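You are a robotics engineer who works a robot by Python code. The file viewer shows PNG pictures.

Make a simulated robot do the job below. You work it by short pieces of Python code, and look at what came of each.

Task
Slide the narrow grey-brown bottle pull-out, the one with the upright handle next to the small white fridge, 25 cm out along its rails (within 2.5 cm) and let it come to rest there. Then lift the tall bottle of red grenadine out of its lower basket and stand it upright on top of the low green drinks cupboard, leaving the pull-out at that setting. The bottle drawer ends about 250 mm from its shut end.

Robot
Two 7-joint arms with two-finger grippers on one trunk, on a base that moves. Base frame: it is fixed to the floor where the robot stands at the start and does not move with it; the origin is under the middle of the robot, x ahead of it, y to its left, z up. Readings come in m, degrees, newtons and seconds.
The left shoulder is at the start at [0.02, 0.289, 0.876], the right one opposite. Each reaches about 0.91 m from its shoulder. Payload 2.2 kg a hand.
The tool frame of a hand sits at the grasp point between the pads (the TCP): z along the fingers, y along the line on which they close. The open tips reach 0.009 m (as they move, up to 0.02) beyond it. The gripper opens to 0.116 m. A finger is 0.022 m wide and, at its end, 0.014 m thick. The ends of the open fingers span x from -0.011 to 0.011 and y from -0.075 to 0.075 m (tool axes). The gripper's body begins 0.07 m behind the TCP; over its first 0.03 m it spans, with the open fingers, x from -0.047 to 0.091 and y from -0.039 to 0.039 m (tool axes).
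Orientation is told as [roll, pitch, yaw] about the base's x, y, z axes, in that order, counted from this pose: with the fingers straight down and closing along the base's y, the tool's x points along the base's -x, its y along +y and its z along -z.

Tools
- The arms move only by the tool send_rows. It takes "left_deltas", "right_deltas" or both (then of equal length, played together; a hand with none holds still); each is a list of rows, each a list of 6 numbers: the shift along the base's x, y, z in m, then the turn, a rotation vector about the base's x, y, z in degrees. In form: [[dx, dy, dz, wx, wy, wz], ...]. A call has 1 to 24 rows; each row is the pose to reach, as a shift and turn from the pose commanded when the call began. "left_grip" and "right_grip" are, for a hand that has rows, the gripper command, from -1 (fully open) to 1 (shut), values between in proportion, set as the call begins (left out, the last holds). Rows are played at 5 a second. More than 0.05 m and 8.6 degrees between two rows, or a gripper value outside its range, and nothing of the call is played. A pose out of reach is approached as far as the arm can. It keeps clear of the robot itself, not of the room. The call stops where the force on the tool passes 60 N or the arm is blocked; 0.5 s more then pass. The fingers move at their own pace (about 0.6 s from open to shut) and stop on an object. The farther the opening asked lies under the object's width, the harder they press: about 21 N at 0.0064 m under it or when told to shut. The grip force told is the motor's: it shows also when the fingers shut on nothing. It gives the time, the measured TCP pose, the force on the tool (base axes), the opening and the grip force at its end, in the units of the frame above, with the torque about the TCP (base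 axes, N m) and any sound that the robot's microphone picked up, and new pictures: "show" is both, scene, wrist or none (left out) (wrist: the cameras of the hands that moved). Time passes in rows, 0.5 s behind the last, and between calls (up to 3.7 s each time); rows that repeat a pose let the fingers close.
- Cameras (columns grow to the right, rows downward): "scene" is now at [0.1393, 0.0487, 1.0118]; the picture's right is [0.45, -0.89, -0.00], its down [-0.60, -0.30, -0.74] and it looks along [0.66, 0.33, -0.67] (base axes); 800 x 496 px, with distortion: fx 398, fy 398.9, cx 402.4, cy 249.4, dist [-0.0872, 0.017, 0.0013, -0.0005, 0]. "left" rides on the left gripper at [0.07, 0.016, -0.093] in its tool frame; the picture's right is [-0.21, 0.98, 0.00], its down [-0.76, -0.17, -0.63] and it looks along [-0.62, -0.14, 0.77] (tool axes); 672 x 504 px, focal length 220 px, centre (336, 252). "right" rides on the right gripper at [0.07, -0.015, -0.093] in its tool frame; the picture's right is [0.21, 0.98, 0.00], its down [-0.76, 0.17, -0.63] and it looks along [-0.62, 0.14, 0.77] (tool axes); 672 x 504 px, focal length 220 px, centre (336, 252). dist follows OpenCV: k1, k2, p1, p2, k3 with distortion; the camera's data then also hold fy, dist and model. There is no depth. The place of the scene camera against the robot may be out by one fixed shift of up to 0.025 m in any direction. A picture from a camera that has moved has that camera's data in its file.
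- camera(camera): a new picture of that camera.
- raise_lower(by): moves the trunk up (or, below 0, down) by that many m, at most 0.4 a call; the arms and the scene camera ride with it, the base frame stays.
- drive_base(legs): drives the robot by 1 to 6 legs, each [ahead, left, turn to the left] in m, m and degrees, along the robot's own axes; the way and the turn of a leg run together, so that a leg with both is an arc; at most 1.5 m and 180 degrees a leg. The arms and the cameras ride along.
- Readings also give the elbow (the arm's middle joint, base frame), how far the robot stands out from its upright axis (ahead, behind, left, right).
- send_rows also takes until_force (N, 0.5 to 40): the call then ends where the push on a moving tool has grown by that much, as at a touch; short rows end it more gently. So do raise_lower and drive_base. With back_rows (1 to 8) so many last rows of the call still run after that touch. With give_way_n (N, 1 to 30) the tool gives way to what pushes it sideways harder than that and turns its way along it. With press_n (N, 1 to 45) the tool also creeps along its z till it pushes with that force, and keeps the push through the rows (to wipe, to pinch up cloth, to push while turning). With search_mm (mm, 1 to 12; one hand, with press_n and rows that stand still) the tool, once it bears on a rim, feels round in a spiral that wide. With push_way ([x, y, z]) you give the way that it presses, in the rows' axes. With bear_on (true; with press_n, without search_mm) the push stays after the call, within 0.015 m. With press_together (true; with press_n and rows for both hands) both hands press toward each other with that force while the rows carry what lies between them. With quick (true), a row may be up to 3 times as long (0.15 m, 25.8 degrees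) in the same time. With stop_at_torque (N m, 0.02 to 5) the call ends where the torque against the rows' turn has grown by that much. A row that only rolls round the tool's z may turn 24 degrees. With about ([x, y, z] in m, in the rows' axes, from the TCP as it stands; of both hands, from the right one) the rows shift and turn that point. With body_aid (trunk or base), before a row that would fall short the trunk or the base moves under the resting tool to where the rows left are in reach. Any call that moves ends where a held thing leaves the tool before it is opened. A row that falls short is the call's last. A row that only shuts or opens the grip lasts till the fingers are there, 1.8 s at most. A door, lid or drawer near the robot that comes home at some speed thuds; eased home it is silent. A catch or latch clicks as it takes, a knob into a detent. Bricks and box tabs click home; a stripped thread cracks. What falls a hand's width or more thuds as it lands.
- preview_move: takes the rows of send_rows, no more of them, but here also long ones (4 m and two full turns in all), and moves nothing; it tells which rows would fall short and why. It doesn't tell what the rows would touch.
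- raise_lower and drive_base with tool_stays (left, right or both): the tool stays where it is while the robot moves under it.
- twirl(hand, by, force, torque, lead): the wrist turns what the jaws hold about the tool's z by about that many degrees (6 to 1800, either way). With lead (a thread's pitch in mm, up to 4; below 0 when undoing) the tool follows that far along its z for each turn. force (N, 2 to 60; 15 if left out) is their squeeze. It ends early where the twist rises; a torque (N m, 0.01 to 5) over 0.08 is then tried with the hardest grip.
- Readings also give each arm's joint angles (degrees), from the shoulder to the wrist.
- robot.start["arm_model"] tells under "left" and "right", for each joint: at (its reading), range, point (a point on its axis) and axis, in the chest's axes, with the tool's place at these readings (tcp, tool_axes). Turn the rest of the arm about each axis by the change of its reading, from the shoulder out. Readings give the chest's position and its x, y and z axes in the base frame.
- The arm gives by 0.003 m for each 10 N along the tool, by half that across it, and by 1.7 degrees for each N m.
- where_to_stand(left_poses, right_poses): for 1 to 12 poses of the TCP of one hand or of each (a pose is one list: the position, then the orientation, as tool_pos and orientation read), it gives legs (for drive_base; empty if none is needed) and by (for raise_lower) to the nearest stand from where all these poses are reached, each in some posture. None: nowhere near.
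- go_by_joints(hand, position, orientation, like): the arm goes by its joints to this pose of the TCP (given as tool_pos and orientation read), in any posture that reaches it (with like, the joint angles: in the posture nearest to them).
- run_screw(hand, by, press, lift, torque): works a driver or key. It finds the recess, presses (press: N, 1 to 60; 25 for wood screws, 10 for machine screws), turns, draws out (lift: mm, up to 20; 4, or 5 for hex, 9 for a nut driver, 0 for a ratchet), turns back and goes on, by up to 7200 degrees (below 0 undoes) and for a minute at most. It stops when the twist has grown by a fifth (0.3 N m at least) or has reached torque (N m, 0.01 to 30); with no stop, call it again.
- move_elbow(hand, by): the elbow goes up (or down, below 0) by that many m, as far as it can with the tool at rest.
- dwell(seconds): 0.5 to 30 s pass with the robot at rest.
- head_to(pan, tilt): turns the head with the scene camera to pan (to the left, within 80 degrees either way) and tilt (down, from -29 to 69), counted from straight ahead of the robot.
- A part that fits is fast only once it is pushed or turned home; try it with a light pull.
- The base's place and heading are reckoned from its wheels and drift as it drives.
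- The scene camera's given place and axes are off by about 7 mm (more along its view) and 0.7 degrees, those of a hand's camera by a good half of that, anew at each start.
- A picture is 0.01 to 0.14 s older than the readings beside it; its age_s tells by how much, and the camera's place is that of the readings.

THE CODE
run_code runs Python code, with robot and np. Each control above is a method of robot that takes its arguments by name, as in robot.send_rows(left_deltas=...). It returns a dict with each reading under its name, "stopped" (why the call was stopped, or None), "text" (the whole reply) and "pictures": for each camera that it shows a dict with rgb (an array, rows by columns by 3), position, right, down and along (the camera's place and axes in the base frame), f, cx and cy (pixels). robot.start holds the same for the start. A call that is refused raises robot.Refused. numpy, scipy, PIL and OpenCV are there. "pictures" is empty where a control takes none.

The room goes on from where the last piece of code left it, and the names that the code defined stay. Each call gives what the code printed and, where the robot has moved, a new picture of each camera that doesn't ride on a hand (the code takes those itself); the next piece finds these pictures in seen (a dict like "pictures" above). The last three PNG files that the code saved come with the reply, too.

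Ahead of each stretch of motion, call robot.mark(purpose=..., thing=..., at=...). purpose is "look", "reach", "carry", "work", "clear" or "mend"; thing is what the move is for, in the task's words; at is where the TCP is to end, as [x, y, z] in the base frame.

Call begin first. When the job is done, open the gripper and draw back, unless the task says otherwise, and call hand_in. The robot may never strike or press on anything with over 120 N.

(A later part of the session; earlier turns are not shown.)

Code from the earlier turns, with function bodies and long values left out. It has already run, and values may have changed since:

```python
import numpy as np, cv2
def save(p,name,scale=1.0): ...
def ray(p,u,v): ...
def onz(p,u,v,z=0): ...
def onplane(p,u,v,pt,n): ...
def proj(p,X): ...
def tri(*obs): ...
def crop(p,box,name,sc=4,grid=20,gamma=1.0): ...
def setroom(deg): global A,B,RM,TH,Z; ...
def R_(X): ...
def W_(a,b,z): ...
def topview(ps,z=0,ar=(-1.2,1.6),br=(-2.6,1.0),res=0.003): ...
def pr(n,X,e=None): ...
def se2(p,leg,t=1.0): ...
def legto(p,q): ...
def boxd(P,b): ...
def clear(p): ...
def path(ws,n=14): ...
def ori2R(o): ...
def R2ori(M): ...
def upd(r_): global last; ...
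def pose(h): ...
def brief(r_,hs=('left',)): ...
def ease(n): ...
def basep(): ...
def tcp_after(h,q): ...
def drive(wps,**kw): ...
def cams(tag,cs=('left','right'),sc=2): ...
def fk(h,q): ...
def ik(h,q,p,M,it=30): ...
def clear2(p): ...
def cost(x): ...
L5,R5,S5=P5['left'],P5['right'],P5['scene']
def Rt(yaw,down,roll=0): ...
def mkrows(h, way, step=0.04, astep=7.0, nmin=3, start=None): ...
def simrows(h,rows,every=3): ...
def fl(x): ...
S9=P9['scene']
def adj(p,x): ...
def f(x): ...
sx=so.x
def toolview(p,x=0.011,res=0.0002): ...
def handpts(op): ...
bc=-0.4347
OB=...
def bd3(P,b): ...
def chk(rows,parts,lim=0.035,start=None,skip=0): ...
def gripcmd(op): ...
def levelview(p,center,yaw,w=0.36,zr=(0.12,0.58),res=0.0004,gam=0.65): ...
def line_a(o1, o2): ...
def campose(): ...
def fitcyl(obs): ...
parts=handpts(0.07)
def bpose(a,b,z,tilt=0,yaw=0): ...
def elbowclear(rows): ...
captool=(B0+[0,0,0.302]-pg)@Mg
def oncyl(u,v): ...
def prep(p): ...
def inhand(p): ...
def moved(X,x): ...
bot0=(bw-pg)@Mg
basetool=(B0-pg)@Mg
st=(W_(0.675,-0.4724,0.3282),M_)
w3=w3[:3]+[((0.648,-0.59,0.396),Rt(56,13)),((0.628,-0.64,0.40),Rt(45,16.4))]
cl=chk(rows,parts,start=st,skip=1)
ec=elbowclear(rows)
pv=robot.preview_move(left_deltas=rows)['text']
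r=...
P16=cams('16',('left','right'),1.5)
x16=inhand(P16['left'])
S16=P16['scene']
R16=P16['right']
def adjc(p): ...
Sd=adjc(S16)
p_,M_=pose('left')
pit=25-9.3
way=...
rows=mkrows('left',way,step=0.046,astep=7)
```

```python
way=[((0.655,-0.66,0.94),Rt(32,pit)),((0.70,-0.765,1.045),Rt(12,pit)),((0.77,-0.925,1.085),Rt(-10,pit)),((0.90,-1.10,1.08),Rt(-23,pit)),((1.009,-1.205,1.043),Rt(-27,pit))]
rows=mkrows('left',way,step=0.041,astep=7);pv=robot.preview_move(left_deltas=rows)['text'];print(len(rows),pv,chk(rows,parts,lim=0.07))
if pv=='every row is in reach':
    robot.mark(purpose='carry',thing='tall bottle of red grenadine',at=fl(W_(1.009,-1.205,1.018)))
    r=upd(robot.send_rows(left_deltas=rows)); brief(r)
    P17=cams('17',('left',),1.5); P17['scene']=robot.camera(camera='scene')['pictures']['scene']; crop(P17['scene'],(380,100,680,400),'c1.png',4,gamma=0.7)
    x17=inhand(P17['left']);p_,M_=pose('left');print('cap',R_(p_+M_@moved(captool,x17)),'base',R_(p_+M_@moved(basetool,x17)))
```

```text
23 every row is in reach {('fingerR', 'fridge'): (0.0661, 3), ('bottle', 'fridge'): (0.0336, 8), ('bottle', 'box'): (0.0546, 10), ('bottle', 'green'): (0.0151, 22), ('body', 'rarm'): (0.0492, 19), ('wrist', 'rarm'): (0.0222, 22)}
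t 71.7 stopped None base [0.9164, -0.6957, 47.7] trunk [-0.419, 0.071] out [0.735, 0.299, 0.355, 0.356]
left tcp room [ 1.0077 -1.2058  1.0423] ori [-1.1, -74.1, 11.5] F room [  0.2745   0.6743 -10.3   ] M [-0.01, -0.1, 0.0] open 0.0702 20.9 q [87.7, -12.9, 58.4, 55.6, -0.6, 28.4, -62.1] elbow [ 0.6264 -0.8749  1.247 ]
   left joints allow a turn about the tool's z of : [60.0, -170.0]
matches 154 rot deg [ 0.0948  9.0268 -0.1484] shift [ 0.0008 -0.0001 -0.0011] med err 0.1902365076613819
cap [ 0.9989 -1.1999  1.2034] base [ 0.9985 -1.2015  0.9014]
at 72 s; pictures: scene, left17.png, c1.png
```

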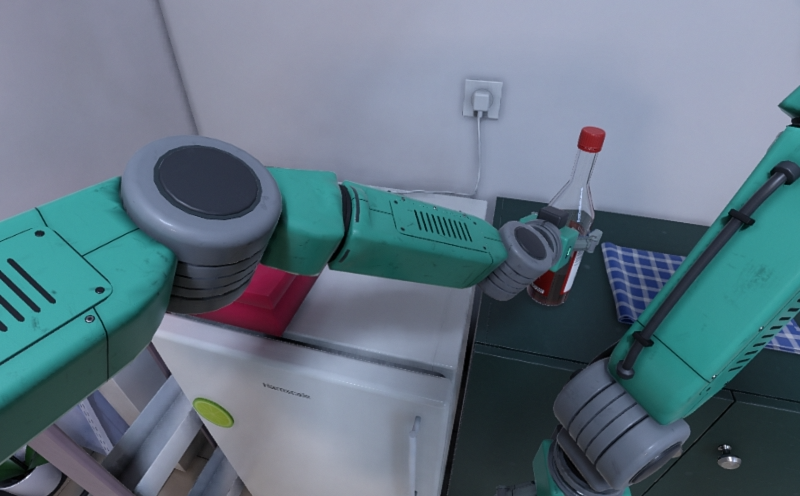

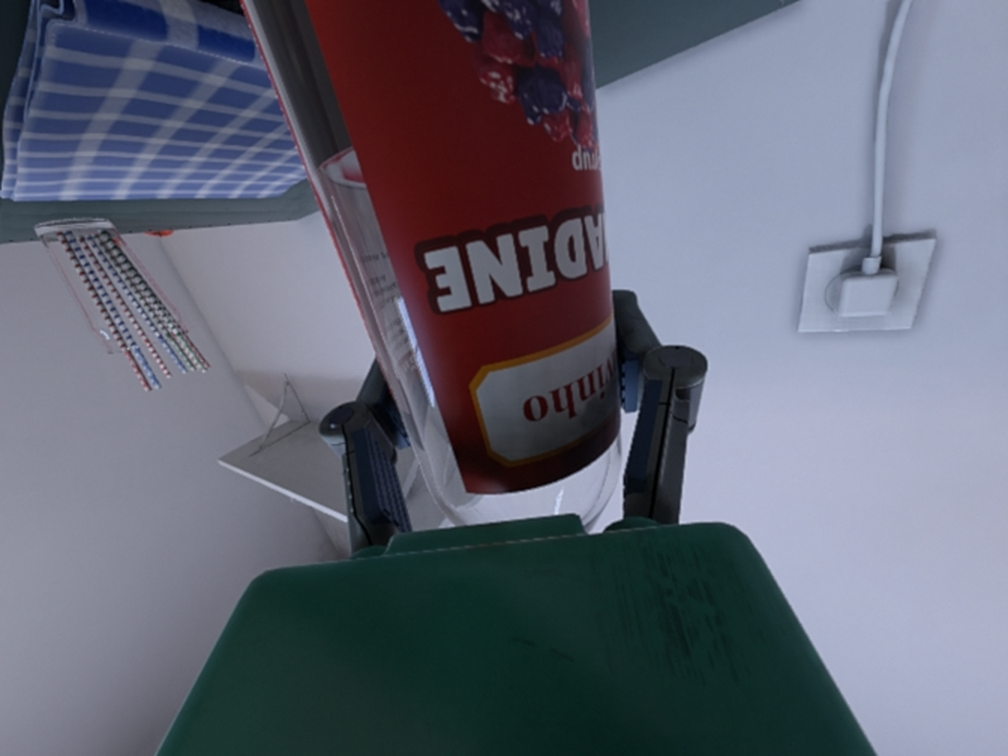

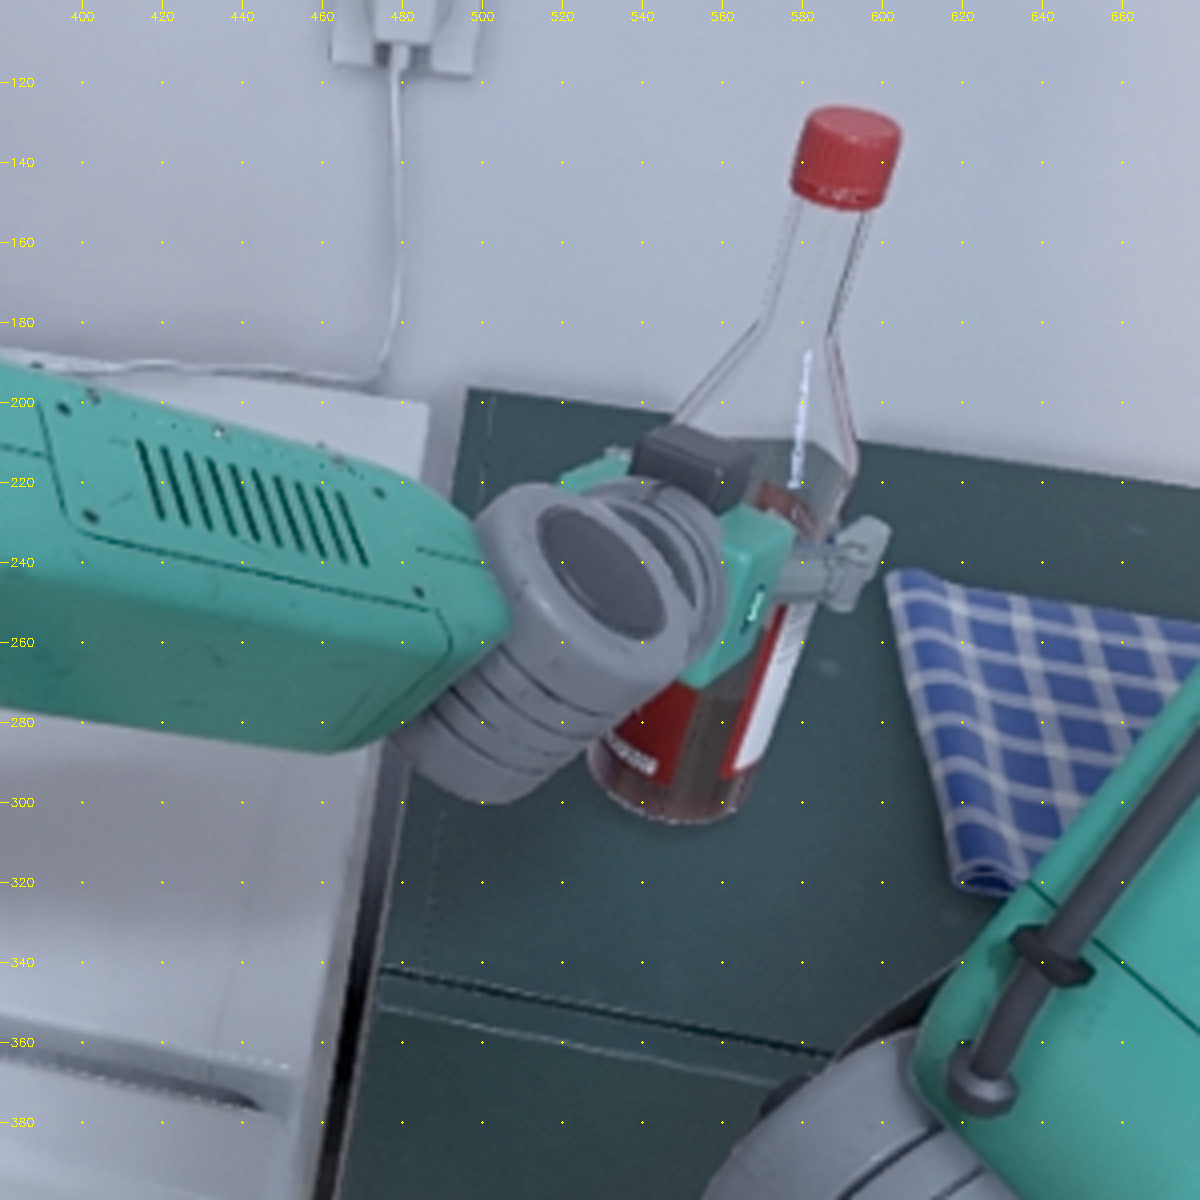

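```python
rows=[[0,0,-0.0025*(i+1),0,0,0] for i in range(22)]
r=upd(robot.send_rows(left_deltas=rows,until_force=6)); brief(r)
P18=cams('18',('left',),1.0); P18['scene']=robot.camera(camera='scene')['pictures']['scene']; crop(P18['scene'],(380,100,680,400),'c1.png',4,gamma=0.7)
x18=inhand(P18['left']);p_,M_=pose('left');print('cap',R_(p_+M_@moved(captool,x18)),'base',R_(p_+M_@moved(basetool,x18)))
```

```text
t 74.9 stopped stopped in row 13 (left hand): the force on the tool changed by as much as was asked; the commanded pose now lies on the row's line, as far along as the tool got base [0.9164, -0.6958, 47.7] trunk [-0.419, 0.071] out [0.735, 0.3, 0.356, 0.356]
left tcp room [ 1.0079 -1.2051  1.0155] ori [-1.3, -74.1, 11.9] F room [-0.753   0.3362 -6.2   ] M [0.03, -0.01, 0.01] open 0.0702 20.9 q [84.2, -13.8, 58.1, 52.2, -4.5, 27.6, -60.1] elbow [ 0.6257 -0.8854  1.2225]
   left joints allow a turn about the tool's z of : [140.0, -160.0]
   stopped in row 13 (left hand) : the force on the tool changed by as much as was asked; the commanded pose now lies on the row's line, as far along as the tool got
matches 146 rot deg [ 0.0396  8.897  -0.1975] shift [ 0.0008 -0.     -0.001 ] med err 0.18718984769301983
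cap [ 0.999  -1.1988  1.1766] base [ 0.999  -1.2011  0.8746]
at 75 s; pictures: scene, left18.png, c1.png
```

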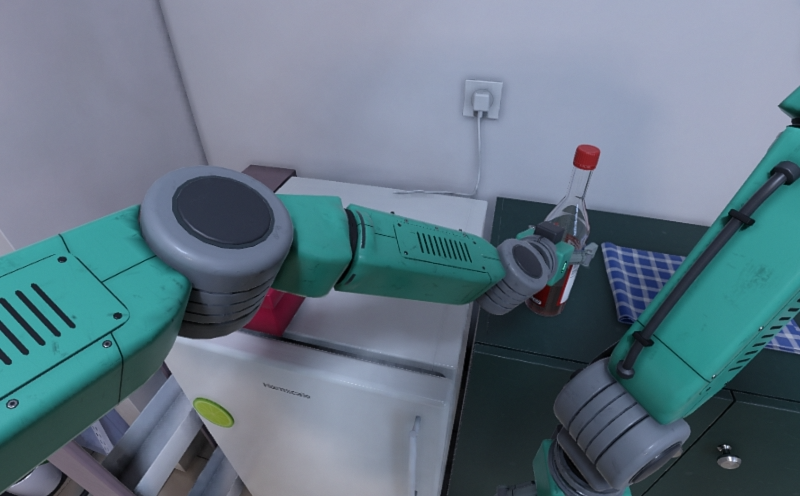

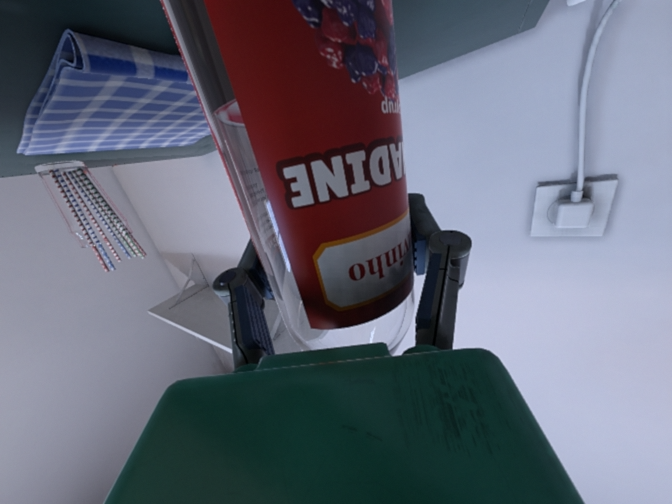

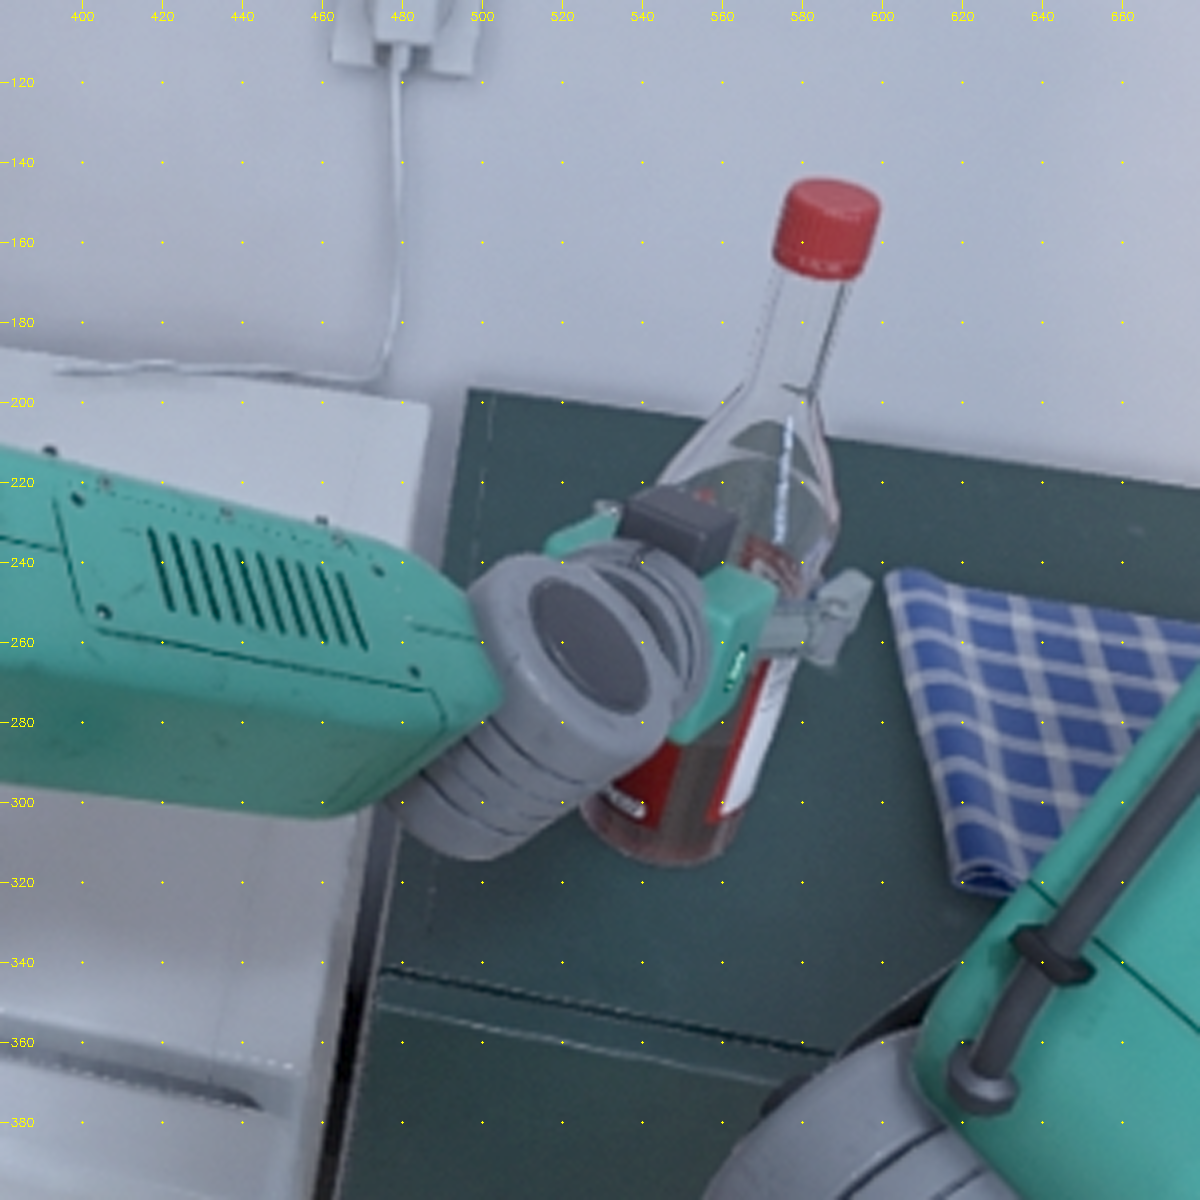

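```python
p_,M_=pose('left'); back=-0.17*M_[:,2]
robot.mark(purpose='clear',thing='tall bottle of red grenadine',at=fl(p_+back))
r=upd(robot.send_rows(left_deltas=[[0,0,-0.001,0,0,0]]*2,left_grip=-1)); brief(r)
if r['left_opening']>0.09:
    r=upd(robot.send_rows(left_deltas=[fl(np.r_[back*t,0,0,0]) for t in ease(8)])); brief(r)
P19=cams('19',('left','right'),1.5); P19['scene']=robot.camera(camera='scene')['pictures']['scene']; save(P19['scene'],'s19.png',2)
```

```text
t 76.2 stopped None base [0.9165, -0.6957, 47.7] trunk [-0.419, 0.071] out [0.742, 0.3, 0.357, 0.355]
left tcp room [ 1.0075 -1.206   1.0159] ori [-0.5, -74.4, 11.1] F room [-0.1341 -0.6573  0.3   ] M [0.02, 0.03, 0.0] open 0.1144 0.0 q [83.8, -14.1, 58.1, 51.4, -5.2, 27.5, -59.8] elbow [ 0.6214 -0.8837  1.2214]
   left joints allow a turn about the tool's z of : [140.0, -160.0]
t 78.9 stopped None base [0.9165, -0.6957, 47.7] trunk [-0.419, 0.071] out [0.612, 0.301, 0.37, 0.354]
left tcp room [ 0.8617 -1.1297  1.062 ] ori [-0.6, -74.4, 11.2] F room [0.3425 0.1127 0.5   ] M [0.0, 0.02, 0.0] open 0.1144 0.1 q [96.2, 5.9, 57.4, 102.1, -4.1, 54.6, -60.8] elbow [ 0.6242 -0.7557  1.3021]
   left joints allow a turn about the tool's z of : [90.0, -250.0]
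at 79 s; pictures: scene, left19.png, right19.png, s19.png
```

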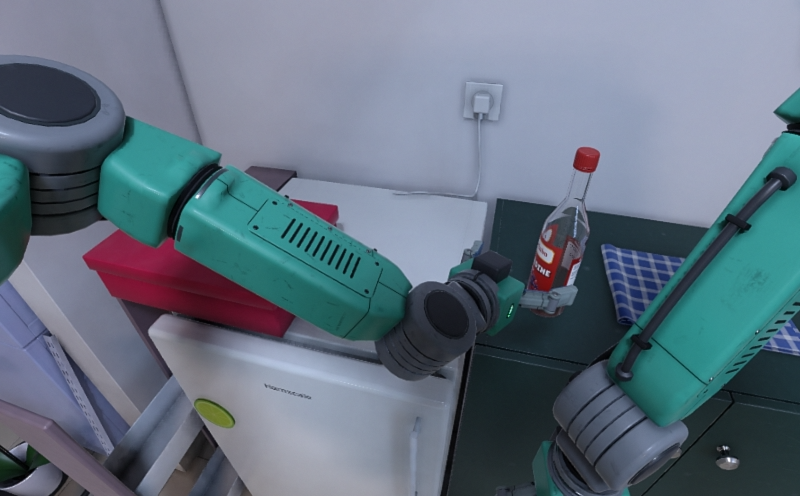

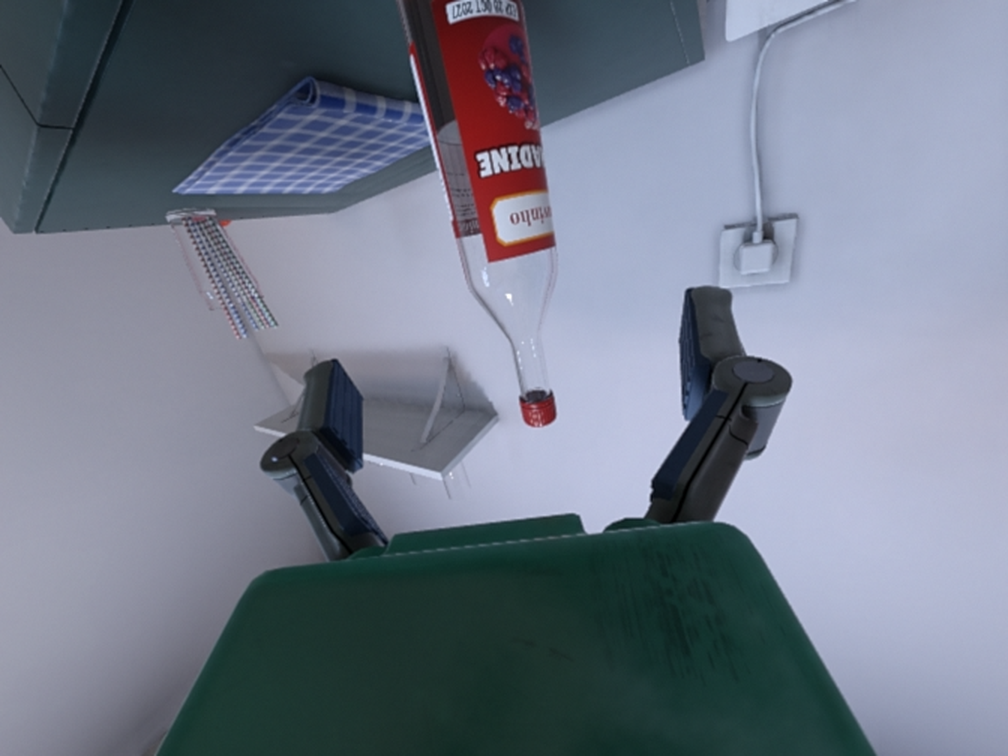

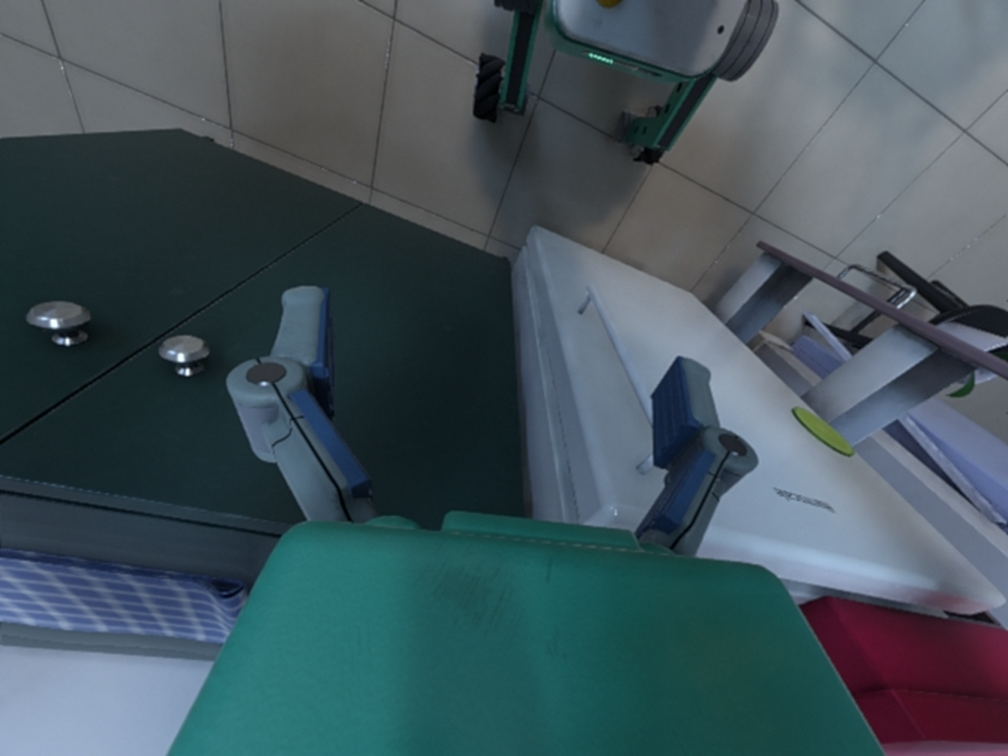

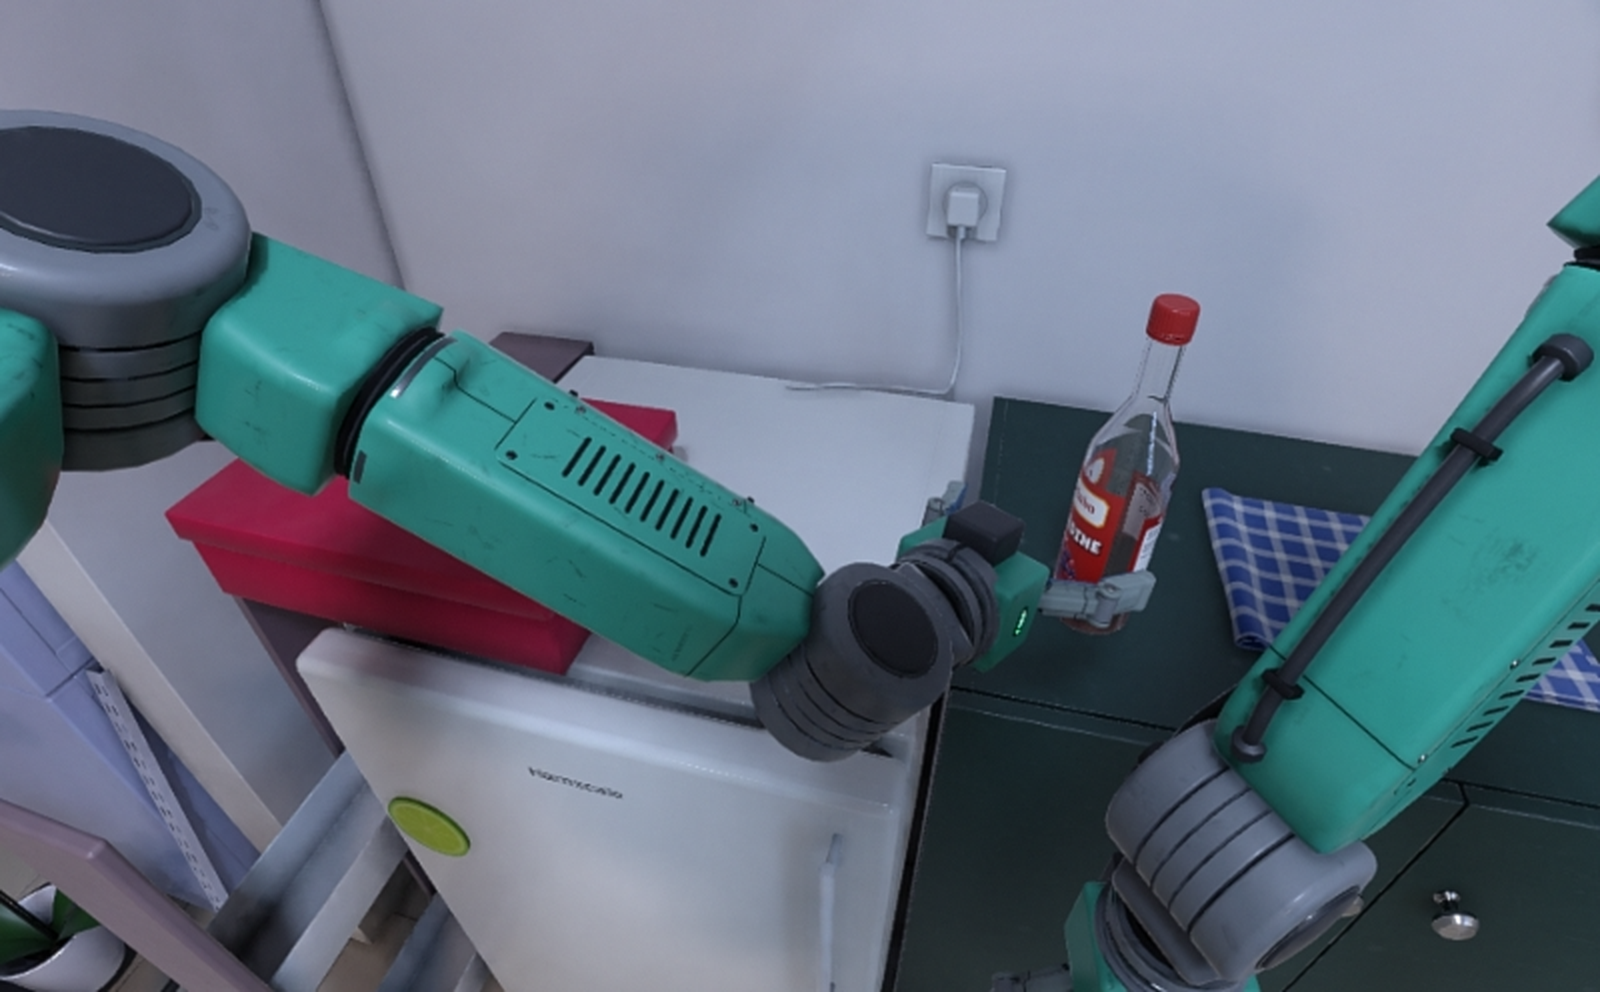

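```python
R19=P19['right']
now=R_(onplane(R19,608,194,B*bc,B)); shut=R_(onplane(R5,564,293,B*bc,B))
print('handle now',now,'shut',shut,'out by',shut[0]-now[0])
crop(R19,(480,140,672,280),'c1.png',6,gamma=0.8)
```

```text
handle now [ 0.5284 -0.4347  0.4307] shut [ 0.7774 -0.4347  0.4342] out by 0.2489851905973517
at 79 s; pictures: c1.png
```

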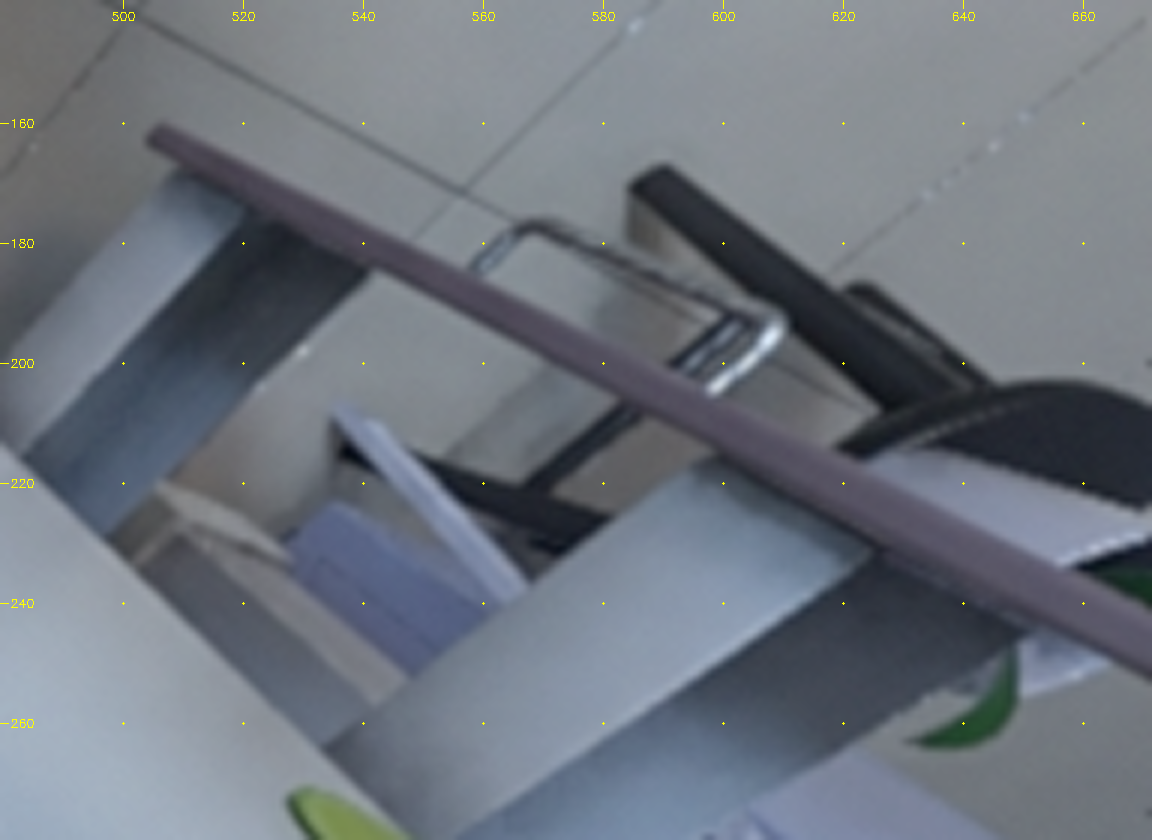

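Request:
hand_in()

```text
Handed in.
```

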